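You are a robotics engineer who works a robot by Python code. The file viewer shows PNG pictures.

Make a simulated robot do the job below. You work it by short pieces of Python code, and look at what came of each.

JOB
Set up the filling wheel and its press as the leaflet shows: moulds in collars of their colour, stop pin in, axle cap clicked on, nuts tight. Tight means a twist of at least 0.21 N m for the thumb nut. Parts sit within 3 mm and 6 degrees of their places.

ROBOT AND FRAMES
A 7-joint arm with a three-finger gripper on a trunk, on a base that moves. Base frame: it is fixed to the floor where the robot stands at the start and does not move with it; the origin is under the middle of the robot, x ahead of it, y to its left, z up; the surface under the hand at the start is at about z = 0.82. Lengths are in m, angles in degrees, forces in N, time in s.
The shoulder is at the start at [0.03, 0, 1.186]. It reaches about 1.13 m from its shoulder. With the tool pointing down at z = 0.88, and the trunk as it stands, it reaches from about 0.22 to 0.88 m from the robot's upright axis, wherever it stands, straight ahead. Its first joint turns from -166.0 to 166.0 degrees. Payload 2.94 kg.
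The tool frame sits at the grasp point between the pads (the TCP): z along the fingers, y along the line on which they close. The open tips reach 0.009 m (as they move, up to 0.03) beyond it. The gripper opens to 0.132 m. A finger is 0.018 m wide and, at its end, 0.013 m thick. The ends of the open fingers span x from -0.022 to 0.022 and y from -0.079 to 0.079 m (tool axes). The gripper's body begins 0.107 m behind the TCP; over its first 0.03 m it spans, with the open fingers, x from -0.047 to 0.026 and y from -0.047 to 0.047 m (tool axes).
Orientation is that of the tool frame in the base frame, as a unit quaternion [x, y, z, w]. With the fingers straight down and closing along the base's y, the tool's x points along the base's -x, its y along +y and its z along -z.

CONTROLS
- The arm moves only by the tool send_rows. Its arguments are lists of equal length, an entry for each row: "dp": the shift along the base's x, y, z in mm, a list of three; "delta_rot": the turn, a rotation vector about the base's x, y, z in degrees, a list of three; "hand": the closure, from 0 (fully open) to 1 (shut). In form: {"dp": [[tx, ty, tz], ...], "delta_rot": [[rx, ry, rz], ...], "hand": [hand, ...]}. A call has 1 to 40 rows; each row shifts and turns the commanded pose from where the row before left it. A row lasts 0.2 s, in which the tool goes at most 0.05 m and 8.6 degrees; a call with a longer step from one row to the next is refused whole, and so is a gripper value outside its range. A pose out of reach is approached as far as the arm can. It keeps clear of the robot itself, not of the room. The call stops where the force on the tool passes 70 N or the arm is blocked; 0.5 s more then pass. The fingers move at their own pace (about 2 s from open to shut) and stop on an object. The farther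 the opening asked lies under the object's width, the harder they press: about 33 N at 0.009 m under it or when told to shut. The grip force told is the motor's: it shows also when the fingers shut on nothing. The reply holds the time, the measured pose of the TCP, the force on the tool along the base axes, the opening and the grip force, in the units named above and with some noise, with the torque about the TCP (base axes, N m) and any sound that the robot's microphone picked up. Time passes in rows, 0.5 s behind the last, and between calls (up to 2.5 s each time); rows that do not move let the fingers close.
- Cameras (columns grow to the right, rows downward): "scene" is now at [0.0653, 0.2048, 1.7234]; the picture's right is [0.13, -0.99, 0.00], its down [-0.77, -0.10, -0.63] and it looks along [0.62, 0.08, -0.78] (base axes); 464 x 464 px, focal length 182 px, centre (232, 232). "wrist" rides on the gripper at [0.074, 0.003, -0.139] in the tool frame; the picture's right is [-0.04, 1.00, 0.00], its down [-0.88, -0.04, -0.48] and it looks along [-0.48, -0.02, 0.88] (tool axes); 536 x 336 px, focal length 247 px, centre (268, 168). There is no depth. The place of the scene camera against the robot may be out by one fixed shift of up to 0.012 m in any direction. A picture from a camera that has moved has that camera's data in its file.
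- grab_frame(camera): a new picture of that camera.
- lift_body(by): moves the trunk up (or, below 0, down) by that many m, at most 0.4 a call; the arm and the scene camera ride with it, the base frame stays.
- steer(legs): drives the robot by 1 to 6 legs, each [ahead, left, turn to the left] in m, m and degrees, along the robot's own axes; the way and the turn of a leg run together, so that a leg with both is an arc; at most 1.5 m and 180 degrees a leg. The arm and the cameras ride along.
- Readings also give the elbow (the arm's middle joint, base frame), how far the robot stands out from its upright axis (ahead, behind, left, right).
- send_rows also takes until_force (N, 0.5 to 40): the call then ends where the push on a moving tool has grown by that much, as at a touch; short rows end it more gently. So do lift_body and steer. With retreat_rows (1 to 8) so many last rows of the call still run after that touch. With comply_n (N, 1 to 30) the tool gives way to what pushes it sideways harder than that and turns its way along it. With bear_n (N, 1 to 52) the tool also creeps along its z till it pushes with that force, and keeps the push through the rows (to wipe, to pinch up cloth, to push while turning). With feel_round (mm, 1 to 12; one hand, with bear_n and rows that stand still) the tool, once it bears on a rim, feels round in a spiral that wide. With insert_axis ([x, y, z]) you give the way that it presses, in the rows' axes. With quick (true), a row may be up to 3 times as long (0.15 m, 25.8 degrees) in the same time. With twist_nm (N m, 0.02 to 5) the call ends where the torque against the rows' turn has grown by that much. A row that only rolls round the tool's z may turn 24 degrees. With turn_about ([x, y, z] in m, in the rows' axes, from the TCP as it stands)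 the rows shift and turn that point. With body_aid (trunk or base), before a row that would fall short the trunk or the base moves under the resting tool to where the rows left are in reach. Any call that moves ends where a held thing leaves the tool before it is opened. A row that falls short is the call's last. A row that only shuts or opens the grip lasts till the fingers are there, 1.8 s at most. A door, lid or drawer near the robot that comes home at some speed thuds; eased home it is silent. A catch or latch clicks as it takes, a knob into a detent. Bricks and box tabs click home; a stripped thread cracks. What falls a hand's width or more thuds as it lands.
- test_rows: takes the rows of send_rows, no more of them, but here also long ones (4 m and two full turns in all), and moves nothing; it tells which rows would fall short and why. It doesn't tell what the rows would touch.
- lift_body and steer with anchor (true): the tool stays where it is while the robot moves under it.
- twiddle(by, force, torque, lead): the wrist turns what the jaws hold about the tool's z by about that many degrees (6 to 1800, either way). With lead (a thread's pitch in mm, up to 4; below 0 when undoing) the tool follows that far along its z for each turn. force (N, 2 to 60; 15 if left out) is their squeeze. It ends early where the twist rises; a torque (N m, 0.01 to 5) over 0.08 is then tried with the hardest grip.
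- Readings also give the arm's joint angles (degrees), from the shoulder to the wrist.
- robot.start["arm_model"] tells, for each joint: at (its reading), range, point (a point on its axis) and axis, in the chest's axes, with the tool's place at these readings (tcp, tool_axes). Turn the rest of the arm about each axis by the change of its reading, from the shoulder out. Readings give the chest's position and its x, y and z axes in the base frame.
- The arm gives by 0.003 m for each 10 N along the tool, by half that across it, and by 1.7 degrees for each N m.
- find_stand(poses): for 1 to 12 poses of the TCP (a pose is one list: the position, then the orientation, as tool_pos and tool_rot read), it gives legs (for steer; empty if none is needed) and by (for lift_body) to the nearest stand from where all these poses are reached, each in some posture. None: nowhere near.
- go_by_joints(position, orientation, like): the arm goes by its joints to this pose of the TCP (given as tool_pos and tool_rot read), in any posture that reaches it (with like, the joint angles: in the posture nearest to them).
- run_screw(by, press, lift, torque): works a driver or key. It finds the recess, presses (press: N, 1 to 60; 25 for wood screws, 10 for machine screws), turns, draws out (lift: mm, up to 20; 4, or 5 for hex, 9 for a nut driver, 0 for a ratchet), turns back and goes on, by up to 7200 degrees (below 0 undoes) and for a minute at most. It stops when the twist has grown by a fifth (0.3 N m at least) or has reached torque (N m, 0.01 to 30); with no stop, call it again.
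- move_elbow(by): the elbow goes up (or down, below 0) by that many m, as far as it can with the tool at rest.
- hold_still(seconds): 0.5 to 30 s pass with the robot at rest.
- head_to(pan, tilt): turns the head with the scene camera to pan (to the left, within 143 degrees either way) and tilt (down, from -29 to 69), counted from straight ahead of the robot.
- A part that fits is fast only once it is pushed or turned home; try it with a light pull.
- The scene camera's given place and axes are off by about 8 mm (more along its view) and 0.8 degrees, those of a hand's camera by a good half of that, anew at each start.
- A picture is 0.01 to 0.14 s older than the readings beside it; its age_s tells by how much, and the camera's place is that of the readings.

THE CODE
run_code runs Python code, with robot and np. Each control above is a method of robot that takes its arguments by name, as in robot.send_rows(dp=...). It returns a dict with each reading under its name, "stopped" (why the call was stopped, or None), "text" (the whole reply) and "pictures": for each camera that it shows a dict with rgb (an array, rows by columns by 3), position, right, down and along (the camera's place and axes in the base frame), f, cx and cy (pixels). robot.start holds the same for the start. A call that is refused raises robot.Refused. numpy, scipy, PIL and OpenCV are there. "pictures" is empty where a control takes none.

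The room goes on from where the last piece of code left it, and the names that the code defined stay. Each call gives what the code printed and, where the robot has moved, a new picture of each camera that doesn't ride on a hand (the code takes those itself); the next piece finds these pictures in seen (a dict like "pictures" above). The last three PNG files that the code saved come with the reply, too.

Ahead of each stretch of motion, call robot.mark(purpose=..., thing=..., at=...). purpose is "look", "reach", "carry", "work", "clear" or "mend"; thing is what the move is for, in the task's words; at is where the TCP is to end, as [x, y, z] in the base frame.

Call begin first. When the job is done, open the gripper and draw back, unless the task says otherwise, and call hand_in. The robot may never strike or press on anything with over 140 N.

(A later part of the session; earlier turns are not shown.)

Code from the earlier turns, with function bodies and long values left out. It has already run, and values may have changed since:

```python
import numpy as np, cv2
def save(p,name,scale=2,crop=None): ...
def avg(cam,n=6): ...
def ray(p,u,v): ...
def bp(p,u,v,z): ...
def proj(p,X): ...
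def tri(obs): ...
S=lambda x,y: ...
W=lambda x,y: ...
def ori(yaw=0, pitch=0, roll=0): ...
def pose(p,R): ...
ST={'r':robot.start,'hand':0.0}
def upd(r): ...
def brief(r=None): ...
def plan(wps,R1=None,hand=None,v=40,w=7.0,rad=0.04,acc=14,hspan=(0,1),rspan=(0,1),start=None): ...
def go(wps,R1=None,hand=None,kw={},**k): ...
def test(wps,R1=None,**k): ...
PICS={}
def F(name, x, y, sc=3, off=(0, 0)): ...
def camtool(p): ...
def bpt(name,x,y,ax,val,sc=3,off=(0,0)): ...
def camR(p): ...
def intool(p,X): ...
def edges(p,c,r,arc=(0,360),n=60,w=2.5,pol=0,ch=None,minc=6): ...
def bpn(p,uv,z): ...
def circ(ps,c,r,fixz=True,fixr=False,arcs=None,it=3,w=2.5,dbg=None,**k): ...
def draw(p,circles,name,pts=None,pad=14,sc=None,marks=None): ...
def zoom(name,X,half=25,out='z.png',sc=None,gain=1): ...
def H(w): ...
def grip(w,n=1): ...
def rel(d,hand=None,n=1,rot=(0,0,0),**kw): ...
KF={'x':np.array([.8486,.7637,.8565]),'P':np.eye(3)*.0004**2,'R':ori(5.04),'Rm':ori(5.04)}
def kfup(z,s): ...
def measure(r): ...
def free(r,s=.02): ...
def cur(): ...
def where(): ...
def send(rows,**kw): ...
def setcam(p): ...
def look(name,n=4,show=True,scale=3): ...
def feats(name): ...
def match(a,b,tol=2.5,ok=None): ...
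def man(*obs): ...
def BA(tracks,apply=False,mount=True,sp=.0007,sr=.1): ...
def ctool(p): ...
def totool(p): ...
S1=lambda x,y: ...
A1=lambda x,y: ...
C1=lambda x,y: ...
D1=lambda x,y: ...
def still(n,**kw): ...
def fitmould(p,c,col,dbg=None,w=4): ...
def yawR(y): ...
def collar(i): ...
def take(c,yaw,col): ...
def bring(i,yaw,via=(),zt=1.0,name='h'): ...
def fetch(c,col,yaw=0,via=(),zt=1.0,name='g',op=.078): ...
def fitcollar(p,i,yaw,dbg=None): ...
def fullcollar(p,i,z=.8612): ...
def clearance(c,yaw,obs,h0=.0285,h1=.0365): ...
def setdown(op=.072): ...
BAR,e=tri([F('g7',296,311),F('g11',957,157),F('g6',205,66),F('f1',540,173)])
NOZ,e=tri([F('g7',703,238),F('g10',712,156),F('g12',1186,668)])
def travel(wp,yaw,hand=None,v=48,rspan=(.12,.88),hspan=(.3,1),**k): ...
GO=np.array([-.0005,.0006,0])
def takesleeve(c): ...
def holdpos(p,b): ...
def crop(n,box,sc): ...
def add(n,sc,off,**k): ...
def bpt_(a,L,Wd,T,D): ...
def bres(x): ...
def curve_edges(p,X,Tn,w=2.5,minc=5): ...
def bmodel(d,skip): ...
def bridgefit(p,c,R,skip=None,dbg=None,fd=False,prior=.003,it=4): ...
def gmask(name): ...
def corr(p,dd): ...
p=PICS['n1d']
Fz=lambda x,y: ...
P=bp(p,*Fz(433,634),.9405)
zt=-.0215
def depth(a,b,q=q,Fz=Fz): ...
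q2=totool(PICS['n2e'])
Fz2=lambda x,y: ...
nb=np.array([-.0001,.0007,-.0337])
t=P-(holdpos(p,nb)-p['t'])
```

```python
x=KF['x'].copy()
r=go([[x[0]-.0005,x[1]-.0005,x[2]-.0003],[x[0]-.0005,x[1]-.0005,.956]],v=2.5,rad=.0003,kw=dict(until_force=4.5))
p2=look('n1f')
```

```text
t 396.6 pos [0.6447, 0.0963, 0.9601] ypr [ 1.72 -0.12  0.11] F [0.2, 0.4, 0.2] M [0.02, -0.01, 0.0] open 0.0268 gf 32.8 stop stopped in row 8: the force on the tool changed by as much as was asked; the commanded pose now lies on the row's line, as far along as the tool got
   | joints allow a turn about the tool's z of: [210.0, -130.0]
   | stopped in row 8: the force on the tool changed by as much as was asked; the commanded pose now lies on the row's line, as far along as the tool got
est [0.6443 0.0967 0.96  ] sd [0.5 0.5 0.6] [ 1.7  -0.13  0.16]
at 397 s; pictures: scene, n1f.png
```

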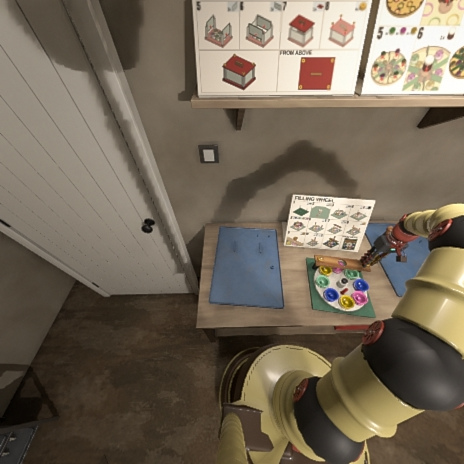

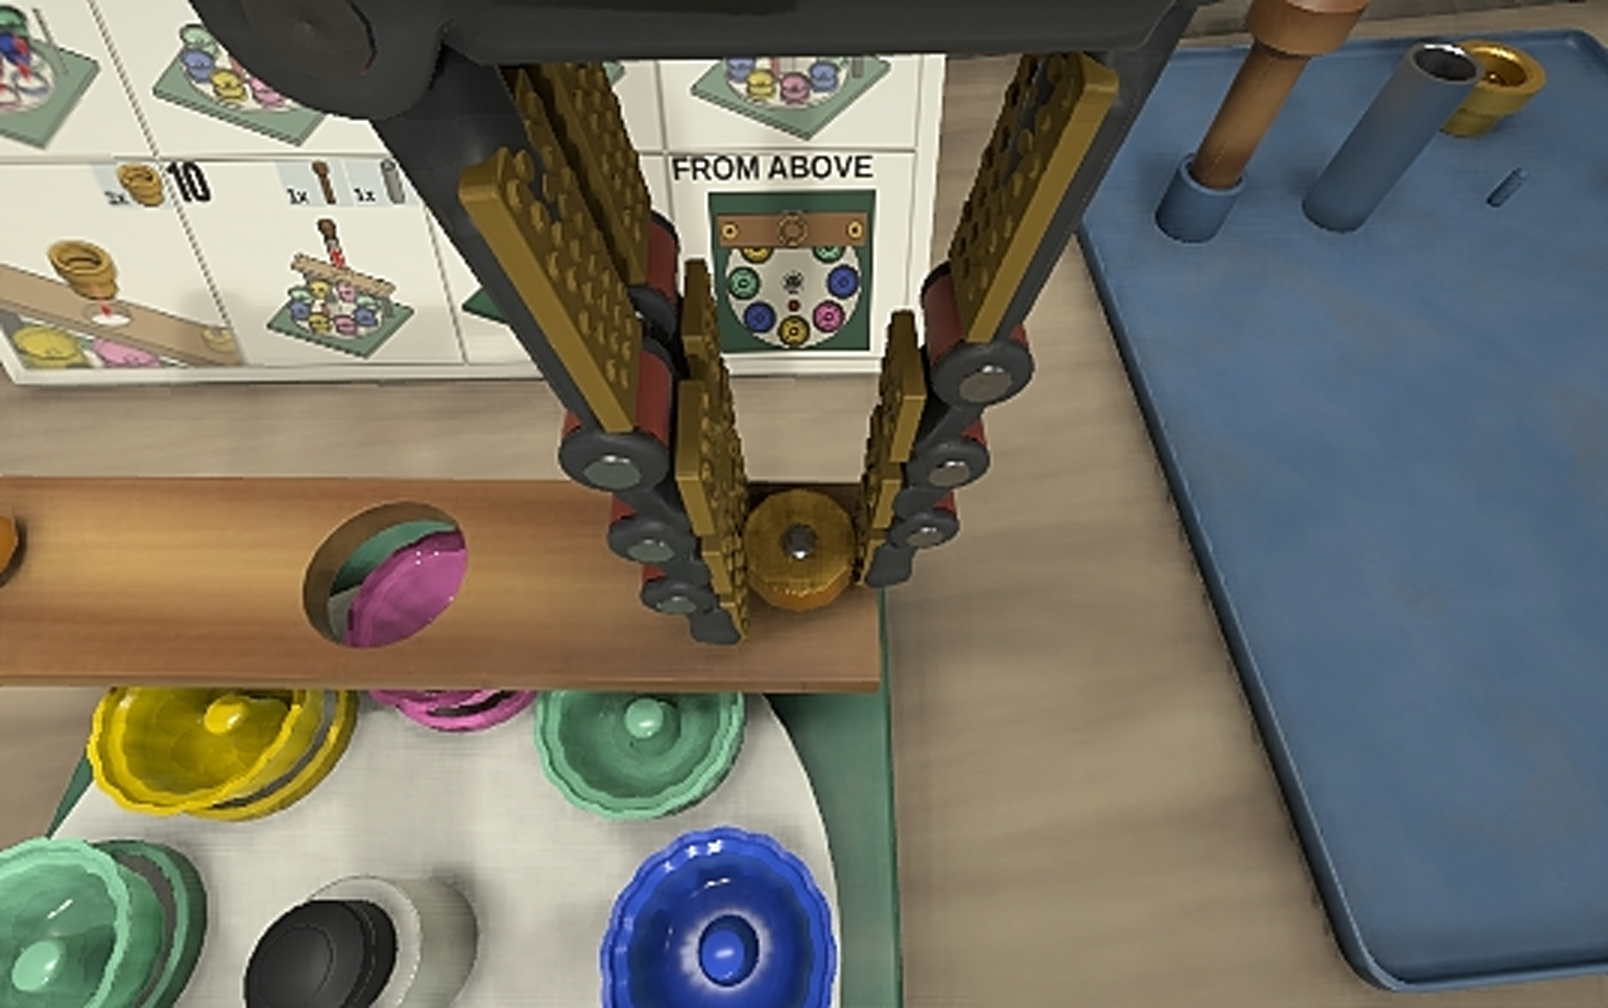

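```python
robot.mark(purpose='work',thing='second thumb nut',at=[.6443,.0967,.955])
r=send(dict(dp=[[0,.2,-.8]],delta_rot=[[0,0,0]],hand=[ST['hand']]))
r=robot.twiddle(by=1500,force=15,torque=.32,lead=1.25)
free(r,.004);ST['hand']=H(r['opening']);print(r['text'])
p=look('n1g')
zoom('n1g',(799,545),26,'z.png',gain=1.3)
```

```text
t 396.8 pos [0.6447, 0.0963, 0.9601] ypr [ 1.72 -0.12  0.23] F [0.4, 0.4, 0.2] M [-0.01, 0.0, -0.04] open 0.0268 gf 33.2 stop None
   | joints allow a turn about the tool's z of: [210.0, -130.0]
est [0.6443 0.0969 0.9596] sd [0.4 0.4 0.5] [ 1.7  -0.13  0.22]
t 456.0 pos [0.6444, 0.0978, 0.9551] ypr [171.28   0.27   0.55] F [-0.4, -0.2, 0.6] M [0.02, -0.04, -0.03] open 0.0408 gf 0.0 stop None
   | mean force: [0.28, 0.1, -0.14]
   | fingers rolled: 1090.0
   | strokes: 7
est [0.6439 0.098  0.9558] sd [0.6 0.6 0.6] [171.32   0.22   0.58]
clock: 456.0
tool_pos: [0.6444, 0.0978, 0.9551]
tool_rot: [0.997, -0.076, 0.002, 0.005]
ft_force: [-0.4, -0.2, 0.6]
mean force: [0.28, 0.1, -0.14]
moment: [0.02, -0.04, -0.03]
opening: 0.0408
grip_force: 0.0
joint angles: [36.2, 30.4, 27.5, 72.3, -0.5, 49.0, 153.1]
elbow: [0.3588, 0.3056, 1.4618]
trunk travel left (down, up): [-0.25, 0.29]
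robot x, y, heading: [0.0687, 0.4949, -0.0]
stands out: [0.67, 0.298, 0.279, 0.459]
chest position: [0.0735, 0.4925, 1.1863]
chest axes: [[1.0, 0.0042, -0.0048], [-0.0042, 1.0, 0.0022], [0.0048, -0.0022, 1.0]]
head pan, tilt: [7.5, 50.8]
fingers rolled: 1090.0
strokes: 7
z.png sc 17 off (240, 155)
at 456 s; pictures: scene, n1g.png, z.png
```

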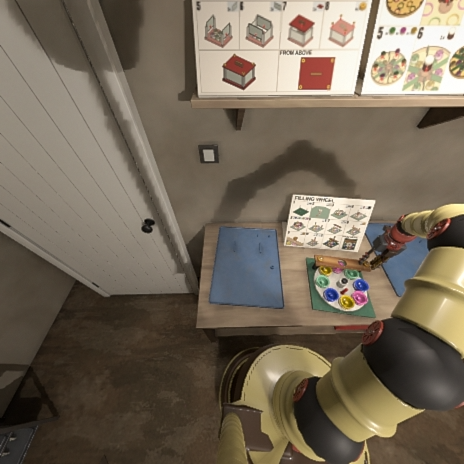

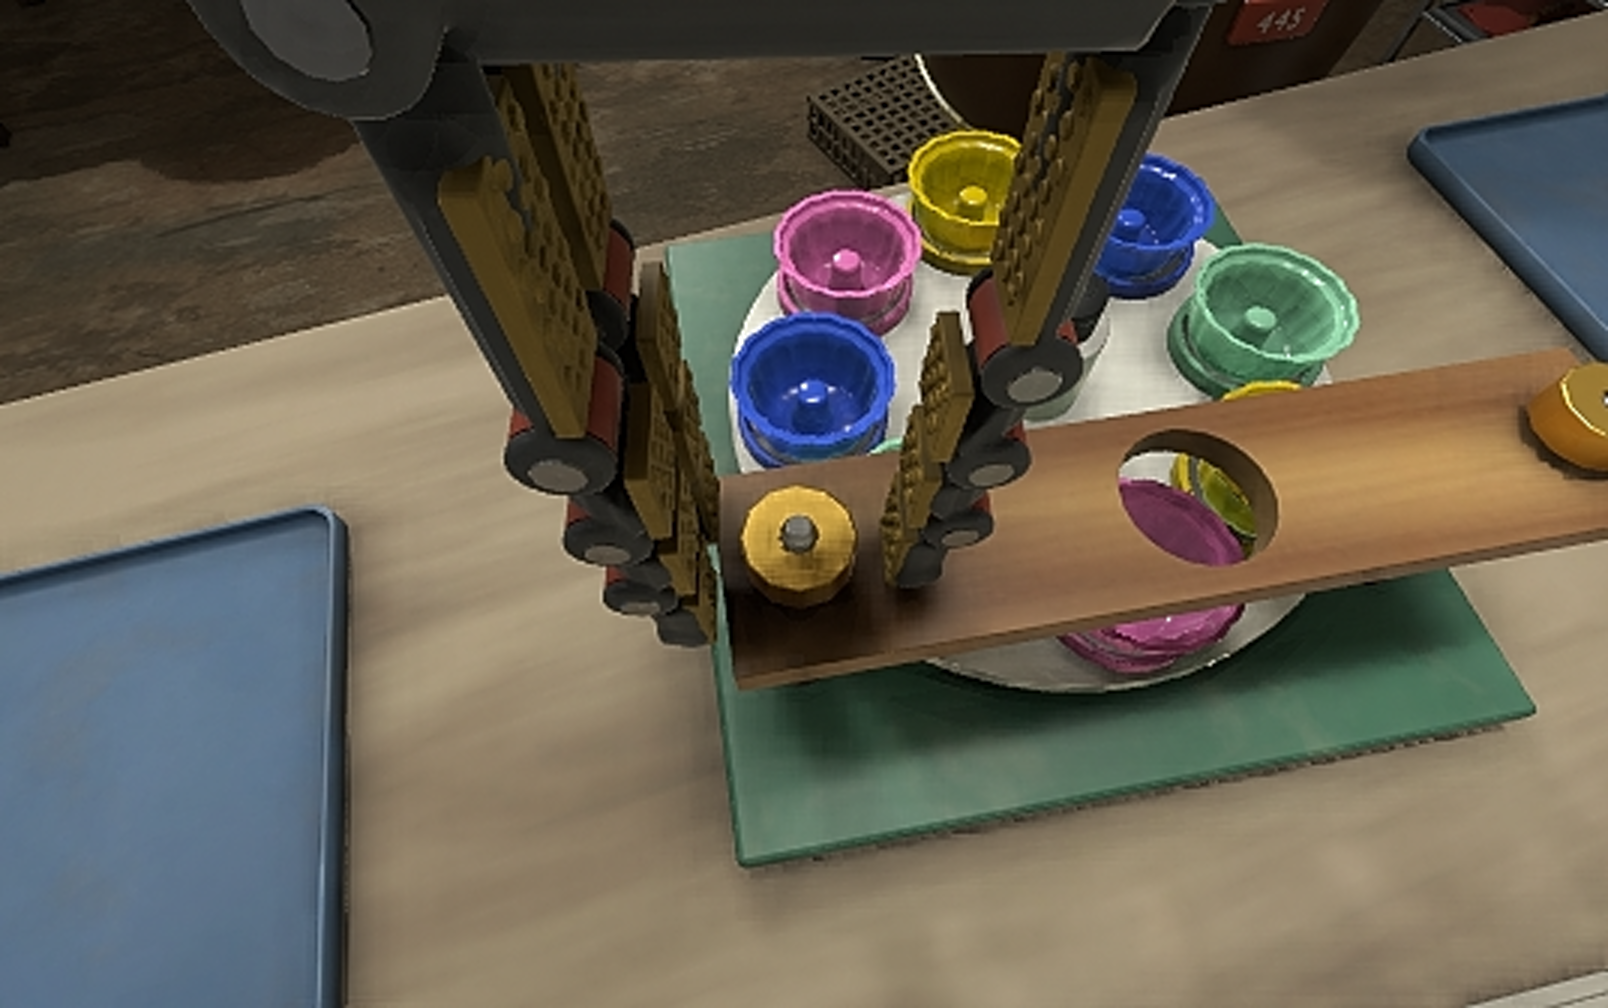

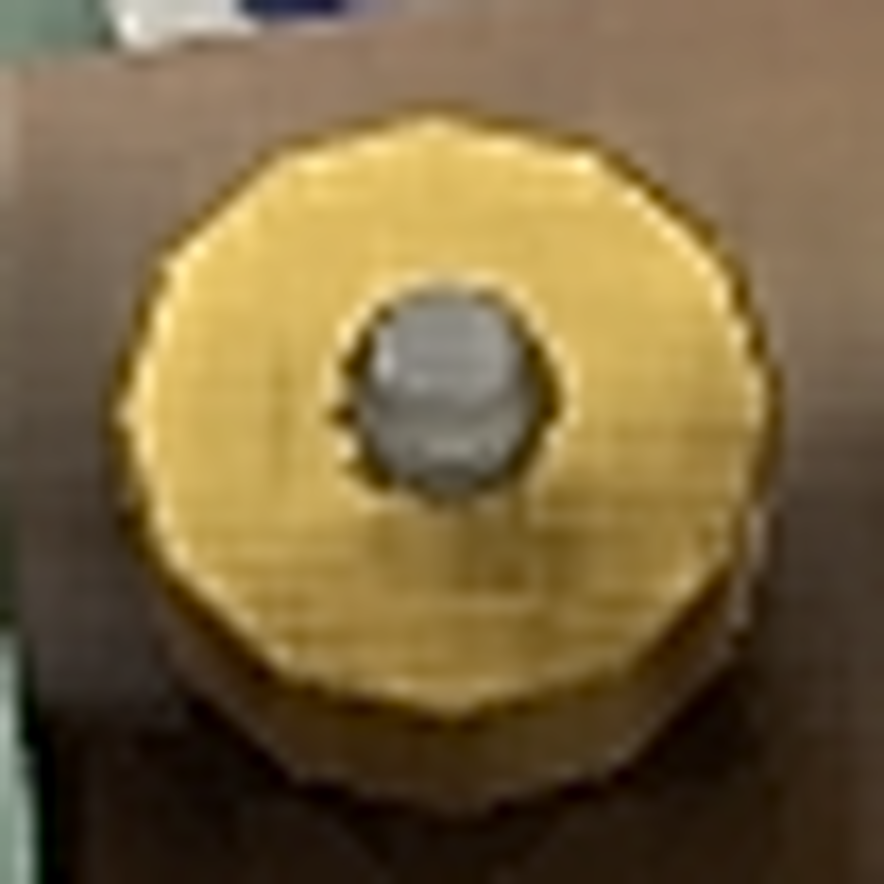

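```python
r=robot.twiddle(by=540,force=15,torque=.32,lead=1.25)
free(r,.004);ST['hand']=H(r['opening']);print(r['text'])
p=look('n1h')
zoom('n1h',(799,545),26,'z.png',gain=1.3)
```

```text
t 476.6 pos [0.6434, 0.0966, 0.9548] ypr [-41.33   0.21  -0.08] F [-0.7, 0.4, 0.3] M [0.0, 0.0, 0.01] open 0.0408 gf 0.0 stop the twist at the wrist rose to the torque asked for
   | mean force: [0.03, 0.24, -0.01]
   | fingers rolled: 7.0
   | strokes: 2
   | stopped: the twist at the wrist rose to the torque asked for
est [0.6431 0.0975 0.9555] sd [0.6 0.6 0.6] [-41.37   0.18  -0.1 ]
clock: 476.6
tool_pos: [0.6434, 0.0966, 0.9548]
tool_rot: [0.353, 0.936, 0.0, -0.002]
ft_force: [-0.7, 0.4, 0.3]
mean force: [0.03, 0.24, -0.01]
moment: [0.0, 0.0, 0.01]
opening: 0.0408
grip_force: 0.0
joint angles: [36.4, 30.9, 27.1, 71.9, 0.0, 49.9, 5.3]
elbow: [0.3594, 0.3015, 1.4607]
trunk travel left (down, up): [-0.25, 0.29]
robot x, y, heading: [0.0687, 0.4949, -0.0]
stands out: [0.641, 0.298, 0.279, 0.464]
chest position: [0.0736, 0.4925, 1.1863]
chest axes: [[1.0, 0.0042, -0.0049], [-0.0042, 1.0, 0.0022], [0.0049, -0.0022, 1.0]]
head pan, tilt: [7.5, 50.8]
fingers rolled: 7.0
strokes: 2
stopped: the twist at the wrist rose to the torque asked for
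z.png sc 17 off (240, 155)
at 477 s; pictures: scene, n1h.png, z.png
```

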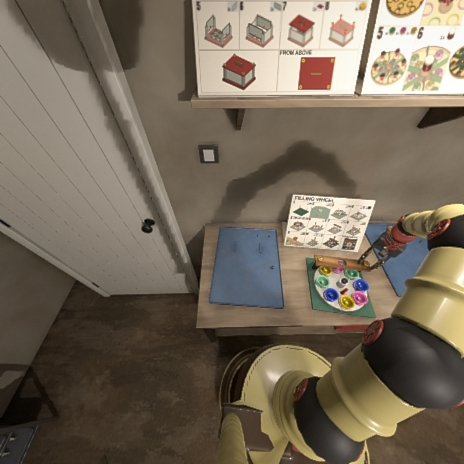

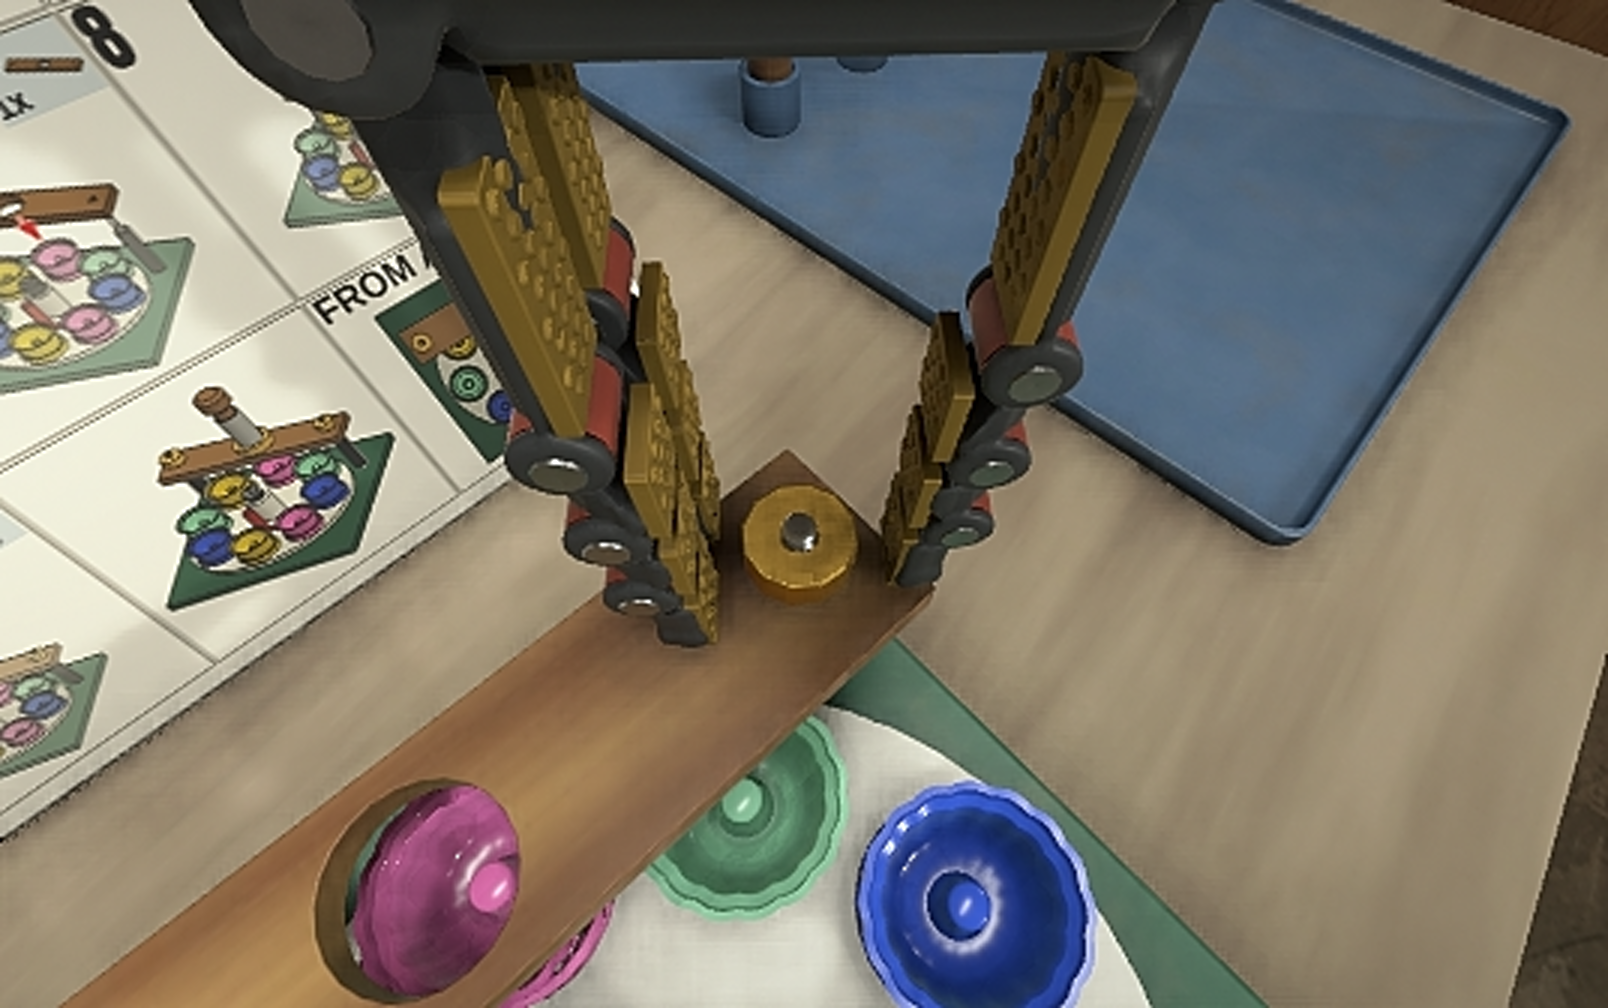

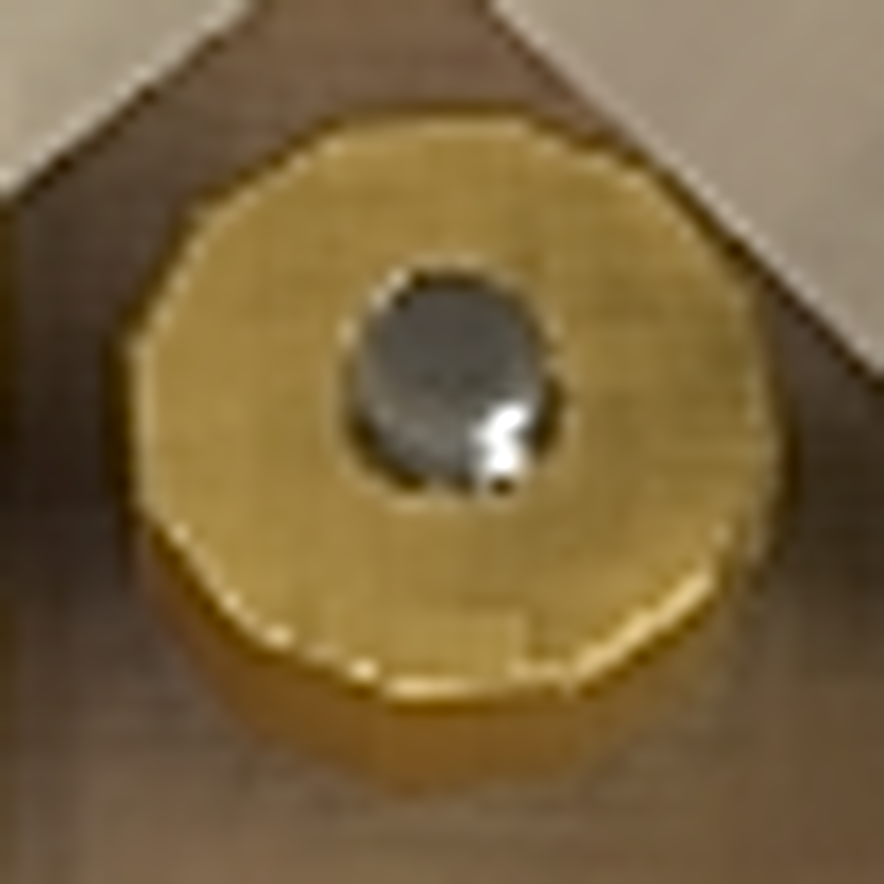

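```python
print(NOZ,BAR)
NZ=np.array([.9689,-.2884,.8535])
L=[]
for k,q in PICS.items():
    d=NZ-q['position']
    if d@q['along']<=0: continue
    u,v=proj(q,NZ)
    if 10<u<526 and 10<v<326: L.append((float(round(np.linalg.norm(d),3)),k,int(u),int(v)))
print(sorted(L)[:10])
zoom('n1e',(1470,115),24,'z.png',gain=1.3)
zoom('n2j',(225,615),26,'z2.png')
for pt in [(1458,265),(1575,258)]: print(bp(*F('n1d',*pt),.8255))
s=seen['scene']
for uv in [(200,327),(300,325),(380,324)]: print(bp(s,*uv,.82))
```

```text
[ 0.9689 -0.2884  0.8535] [ 0.8922 -0.189   0.9024]
[(0.231, 'g12', 139, 114), (0.24, 't', 261, 209), (0.24, 't2', 261, 207), (0.272, 'k4', 261, 187), (0.276, 'k1', 328, 180), (0.299, 'g7', 302, 256), (0.336, 'g10', 298, 283), (0.375, 'g11', 153, 292), (0.4, 'g6', 347, 313), (0.5, 'f1', 288, 284)]
z.png sc 18 off (466, 14)
z2.png sc 17 off (49, 179)
[ 0.8961 -0.2759  0.8255]
[ 0.9005 -0.3447  0.8255]
[0.2956 0.8621 0.82  ]
[0.3644 0.4166 0.82  ]
[0.4173 0.058  0.82  ]
at 477 s; pictures: z.png, z2.png
```

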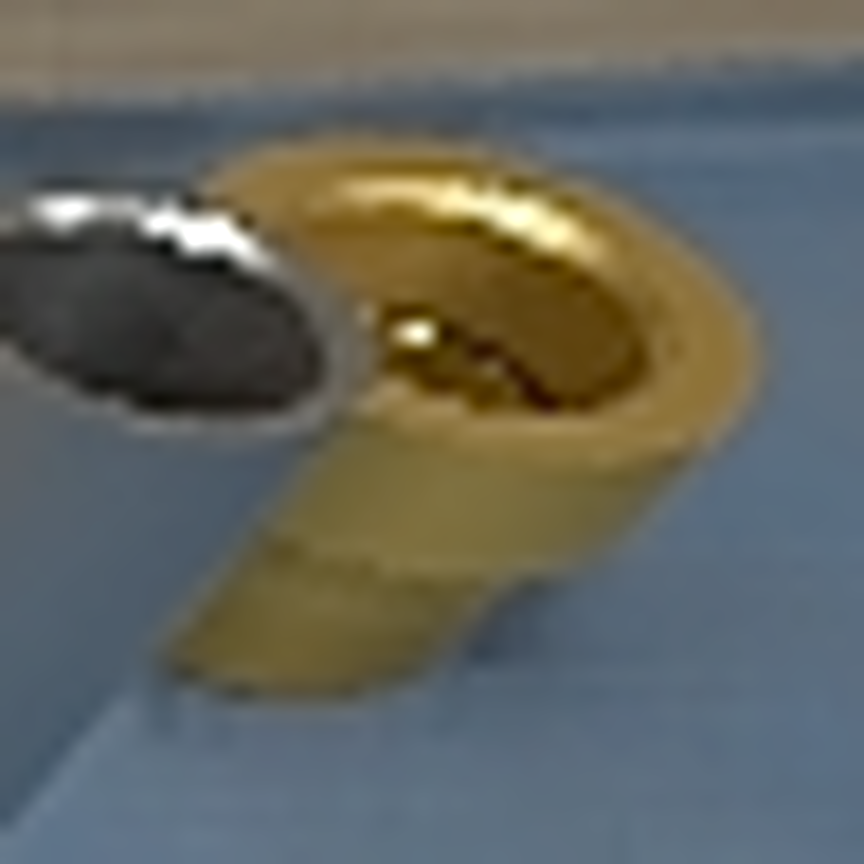

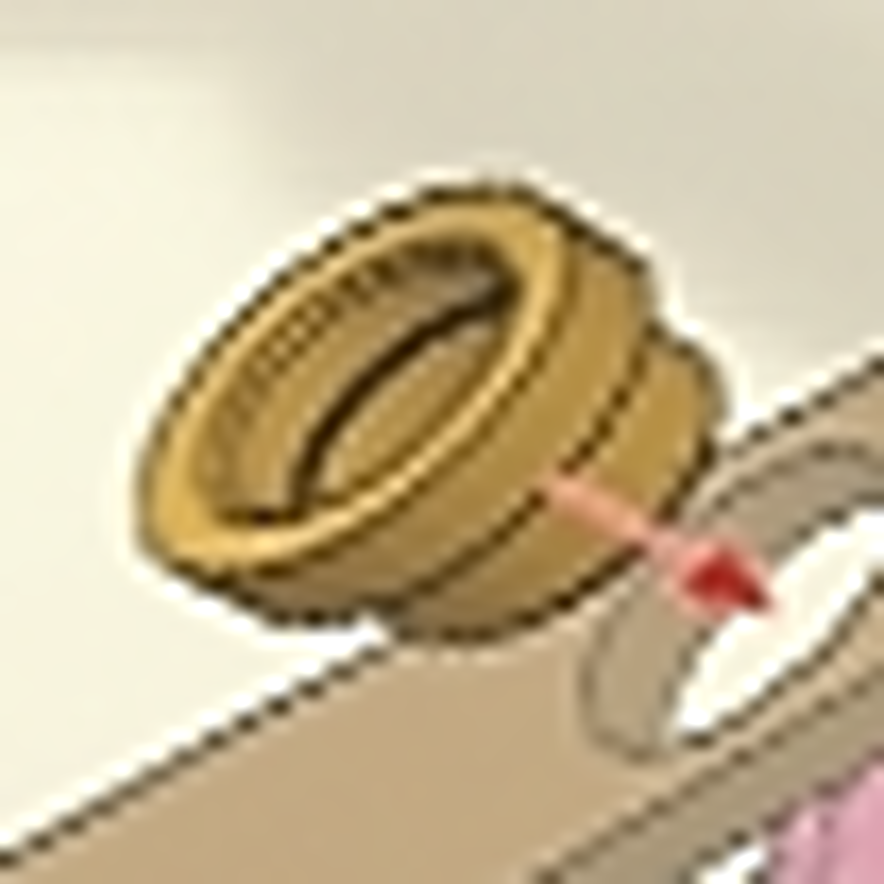

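```python
q=PICS['n1e'];Fz=lambda x,y:F('n1e',x,y,18,(466,14))[1:]
A=bp(q,*Fz(480,452),.8535);print('top near edge',A,np.linalg.norm(A[:2]-NZ[:2]))
for nm,pt in (('flange bottom',(370,570)),('foot',(262,696))):
    zs=np.linspace(.85,.81,81);B=[bp(q,*Fz(*pt),z) for z in zs];D=np.array([np.linalg.norm(b[:2]-NZ[:2]) for b in B])
    for rr in (np.linalg.norm(A[:2]-NZ[:2]),np.linalg.norm(A[:2]-NZ[:2])-.005): print(nm,rr.round(4),zs[np.argmin(abs(D-rr))])
zoom('g12',NZ,42,'z.png',gain=1.3);zoom('t',NZ,42,'z2.png',gain=1.3)
save(seen['scene']['rgb'],'s.png',4,(190,290,420,464))
```

```text
top near edge [ 0.9447 -0.2775  0.8535] 0.026524232146443148
flange bottom 0.0265 0.8415
flange bottom 0.0215 0.8185
foot 0.0265 0.8280000000000001
foot 0.0215 0.8250000000000001
z.png sc 10 off (354, 179)
z2.png sc 10 off (232, 84)
at 477 s; pictures: z.png, z2.png, s.png
```

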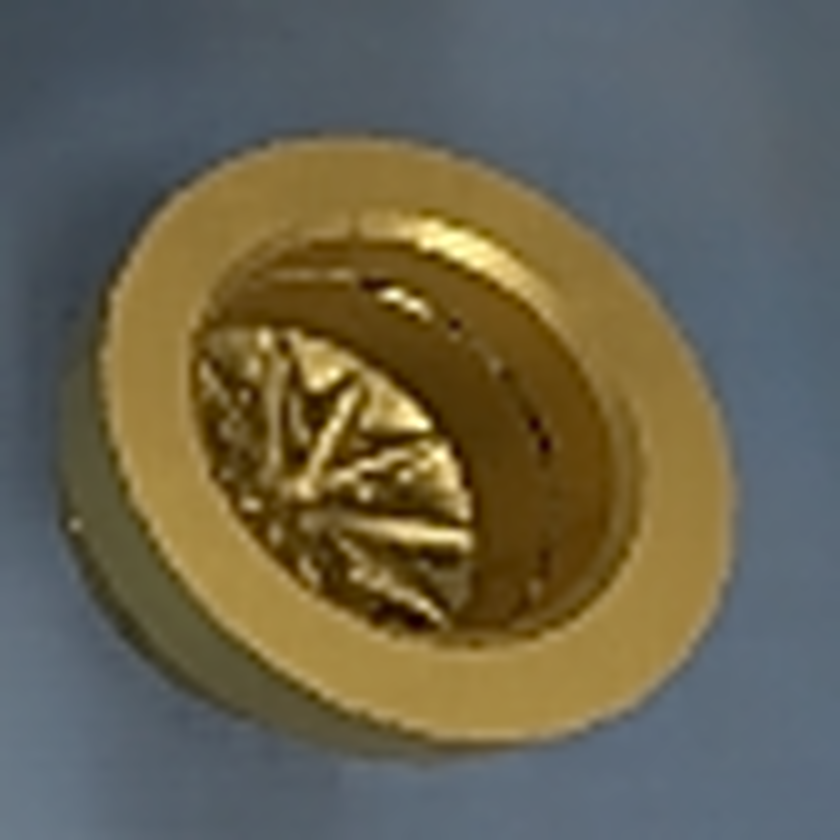

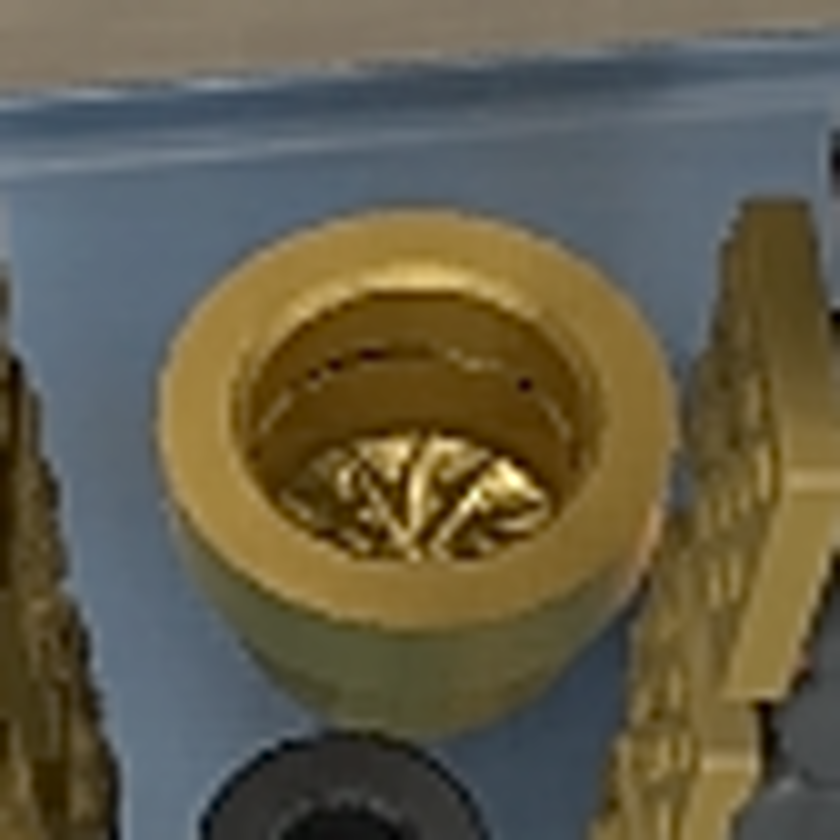

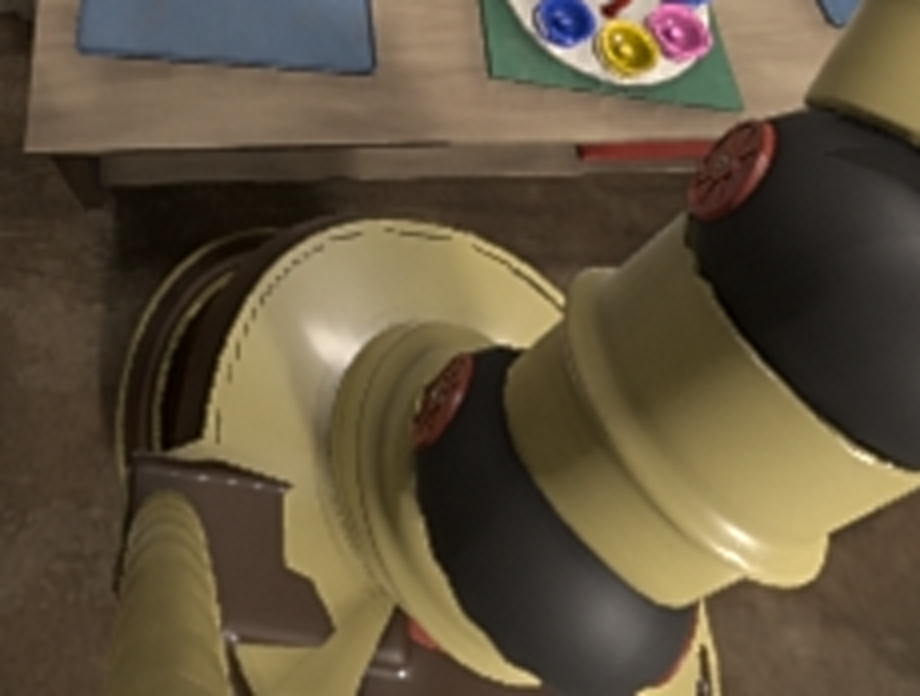

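```python
x=KF['x'].copy()
robot.mark(purpose='reach',thing='nozzle',at=[.9689,-.2884,.8745])
r=go([[x[0],x[1],1.03]],hand=H(.066),hspan=(.5,1))
r=robot.steer(legs=[[-.0172,-.5838,20]]);free(r);print(r['robot x, y, heading'])
p=look('z0')
```

```text
t 478.0 pos [0.6454, 0.0972, 1.0299] ypr [-41.33   0.21  -0.08] F [0.0, -0.4, 0.5] M [-0.03, 0.02, 0.0] open 0.0655 gf 0.1 stop None
   | joints allow a turn about the tool's z of: [160.0, -170.0]
est [0.6441 0.0971 1.0301] sd [0.5 0.5 0.5] [-41.33   0.18  -0.11]
t 481.8 pos [0.8361, -0.2547, 1.0313] ypr [-20.98   0.2   -0.15] F [0.4, 0.1, 1.4] M [-0.01, -0.03, -0.02] open 0.0655 gf 0.1 stop None
est [ 0.836  -0.2536  1.0313] sd [0.6 0.6 0.6] [-20.94   0.17  -0.17]
[0.1593, -0.0867, 20.3]
at 482 s; pictures: scene, z0.png
```

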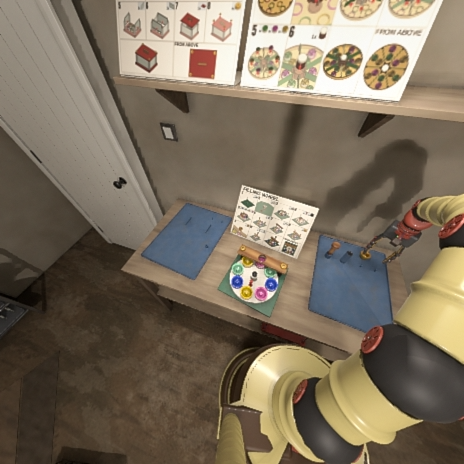

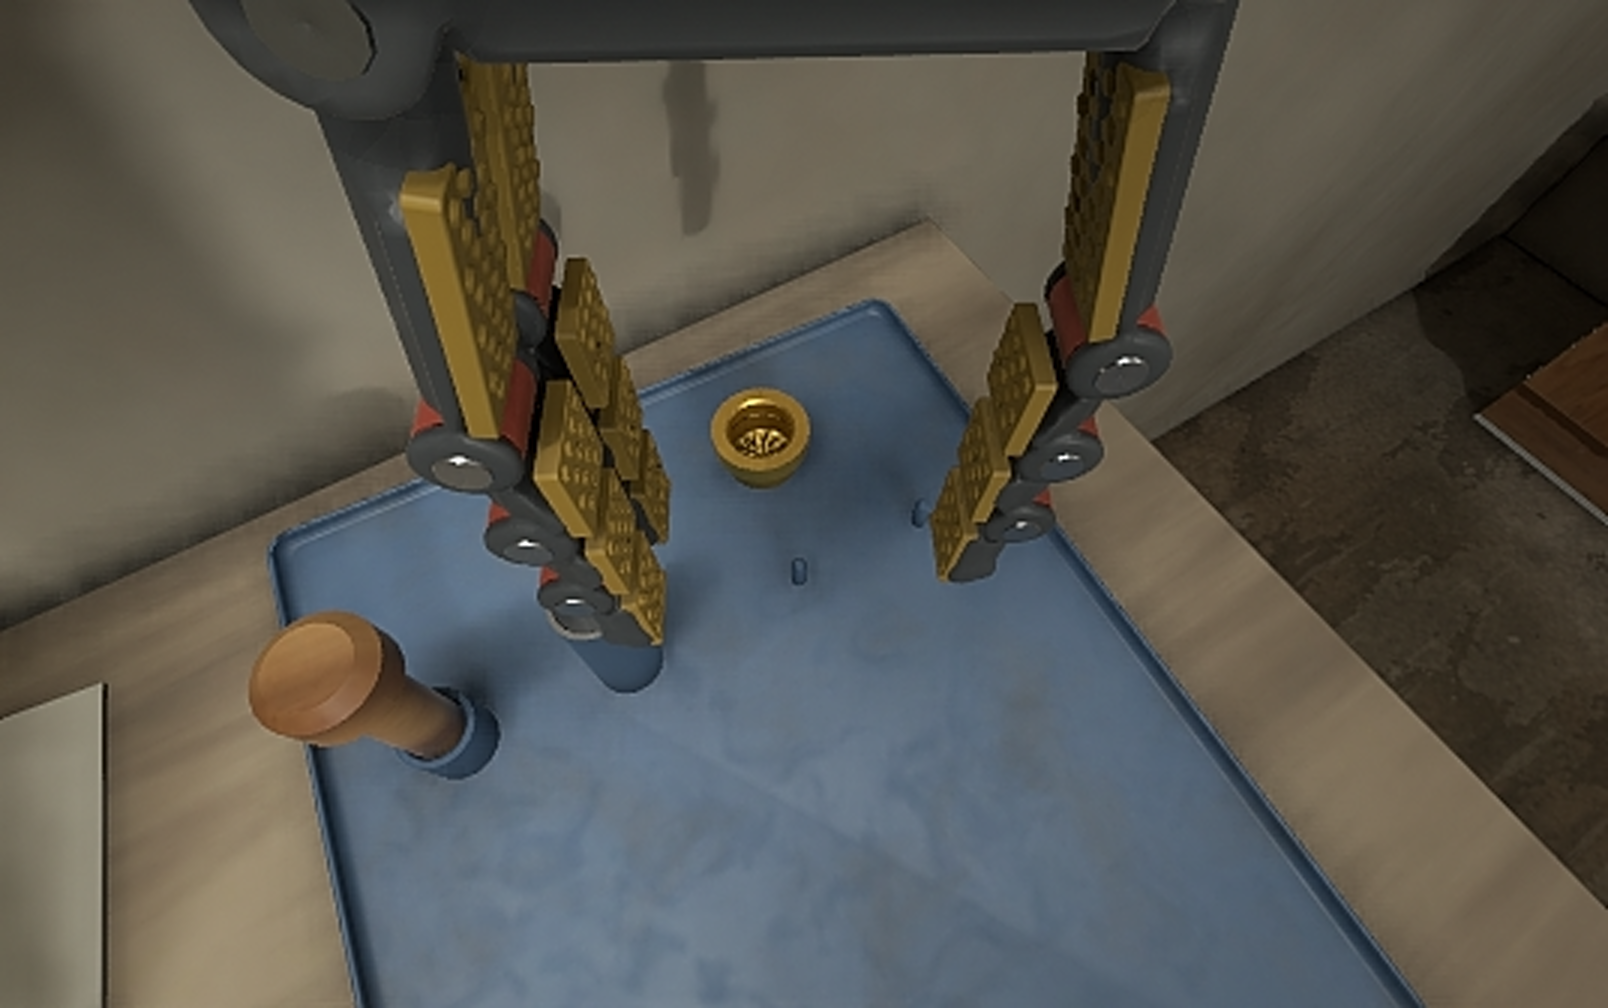

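```python
p=PICS['z0']
c,r_=circ(p,bp(*F('z0',761,430),.8535),.025)
Y=-5
t=c-yawR(Y).apply(GO)
r=travel([[t[0]-.02,t[1]+.005,.95],[t[0],t[1],.915],[t[0],t[1],.893]],Y,rspan=(0,.8))
p=look('z1')
c,r_=circ(p,c,.025,dbg='d.png');print(intool(p,c))
```

```text
circle [ 0.9708 -0.2887  0.8535] r 0.0251 n 60 med px 0.11
t 483.8 pos [0.9723, -0.2907, 0.891] ypr [-5.16  0.12  0.11] F [-0.1, -0.6, -0.2] M [-0.01, 0.03, 0.03] open 0.0655 gf 0.1 stop None
   | joints allow a turn about the tool's z of: [180.0, -160.0]
est [ 0.9718 -0.2902  0.8917] sd [0.6 0.6 0.6] [-5.07  0.16  0.11]
circle [ 0.9702 -0.289   0.8535] r 0.0249 n 60 med px 0.10
[0.0016 0.0009 0.0382]
at 484 s; pictures: scene, z1.png, d.png
```

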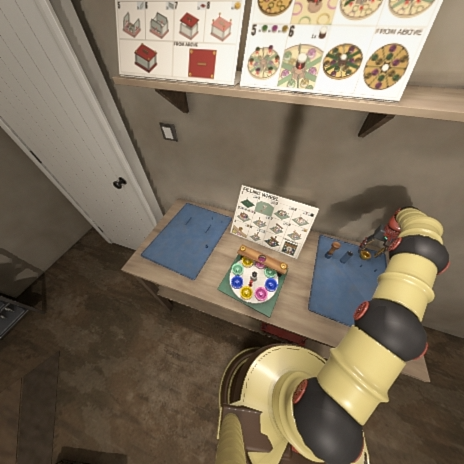

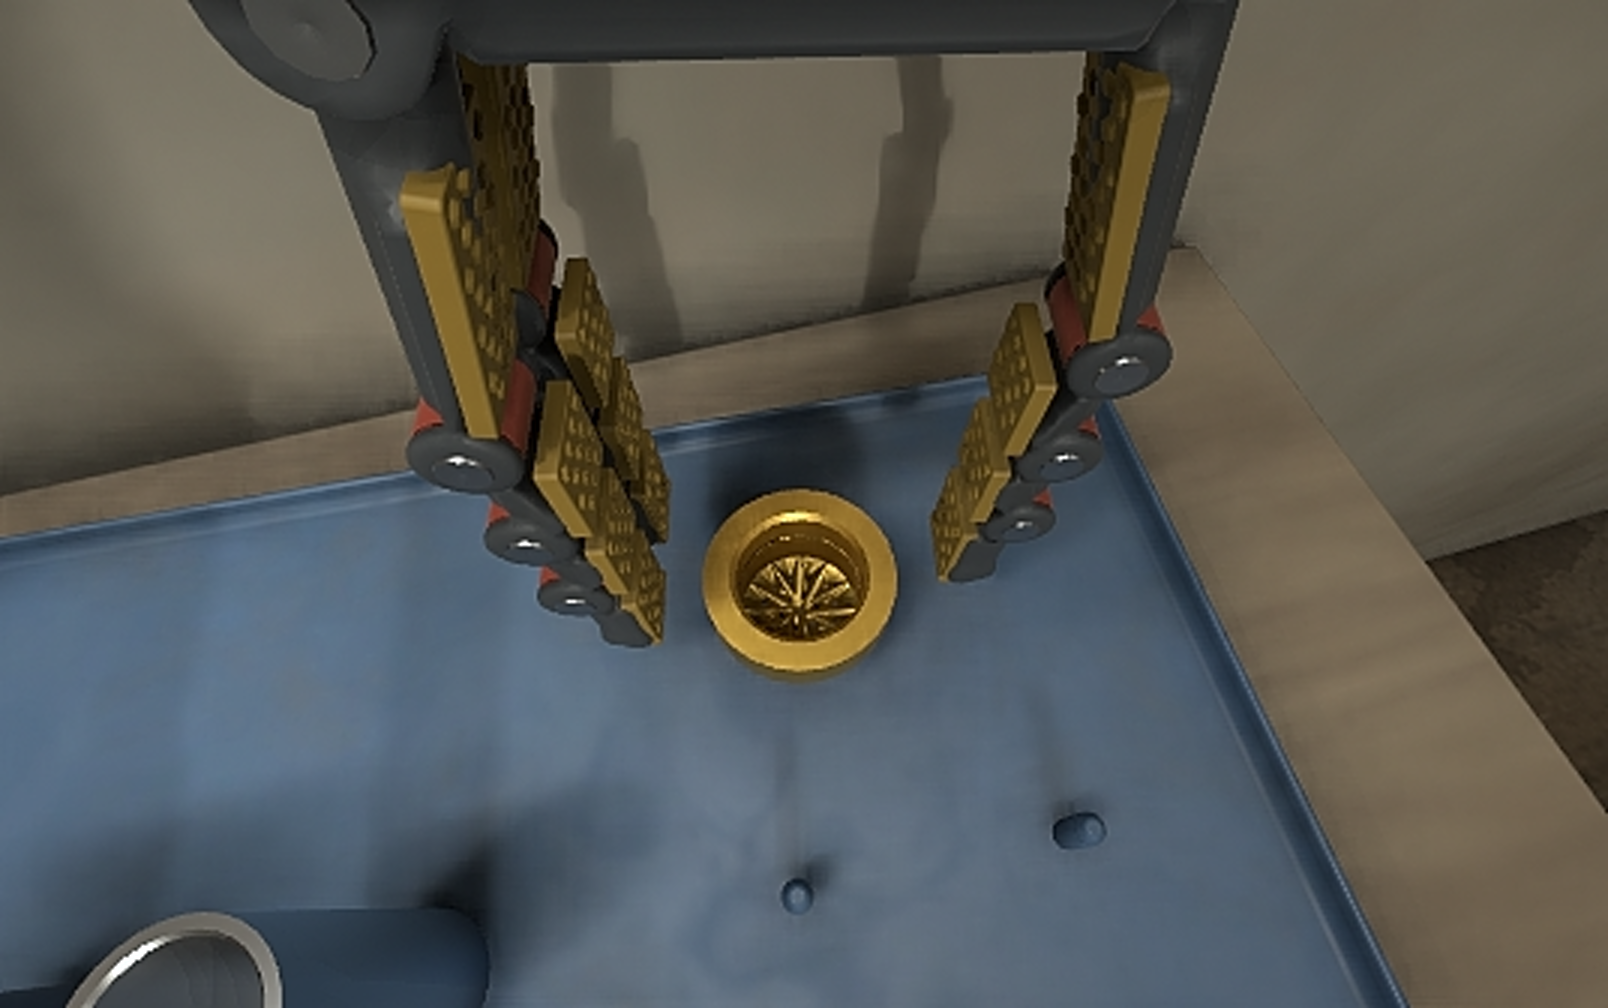

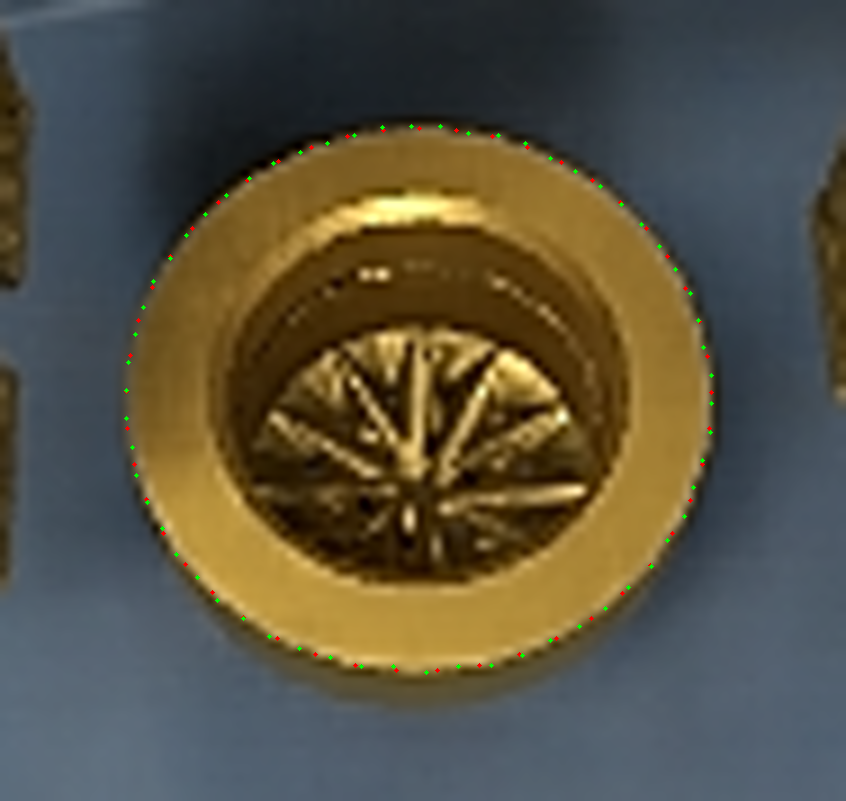

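```python
t=c-yawR(Y).apply(GO)
r=go([[t[0],t[1],.8745]],v=10,hand=H(.060),kw=dict(until_force=5))
assert not r['stopped']
r=grip(.038)
p=look('z2',show=False);zgz=KF['x'][2]
x=KF['x'].copy()
HC=np.array([.6464,.2050,.9195])
robot.mark(purpose='carry',thing='nozzle',at=[HC[0],HC[1],.9525])
Y=0
hv=HC[:2]+yawR(Y).apply([.016,0,0])[:2]
r=travel([[x[0],x[1],.93],[.80,-.26,.99],[.68,.03,1.015],[hv[0],hv[1]-.03,1.01],[hv[0],hv[1],.986]],Y,rspan=(.2,.9),rad=.08)
p=look('z3')
```

```text
t 485.1 pos [0.9708, -0.2911, 0.8751] ypr [-5.16  0.35  0.1 ] F [0.6, -0.9, 0.5] M [0.0, -0.01, 0.0] open 0.0596 gf 0.0 stop None
   | joints allow a turn about the tool's z of: [180.0, -160.0]
est [ 0.9706 -0.2901  0.8747] sd [0.4 0.4 0.4] [-5.06  0.39  0.13]
t 486.1 pos [0.9709, -0.2898, 0.875] ypr [-4.93  0.23 -0.01] F [-0.4, 0.2, 1.5] M [-0.01, 0.02, -0.01] open 0.0489 gf 32.6 stop None
   | mean force: [-0.23, 0.04, 0.78]
   | joints allow a turn about the tool's z of: [180.0, -160.0]
est [ 0.9707 -0.2899  0.8749] sd [0.4 0.4 0.4] [-4.97  0.19  0.06]
t 490.9 pos [0.6632, 0.2053, 0.9856] ypr [-0.11  0.    0.11] F [-0.3, -0.6, -2.9] M [0.02, -0.02, -0.02] open 0.0489 gf 32.9 stop None
   | joints allow a turn about the tool's z of: [140.0, -200.0]
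est [0.6629 0.2052 0.986 ] sd [0.5 0.5 0.5] [-0.1   0.08  0.05]
at 491 s; pictures: scene, z3.png
```

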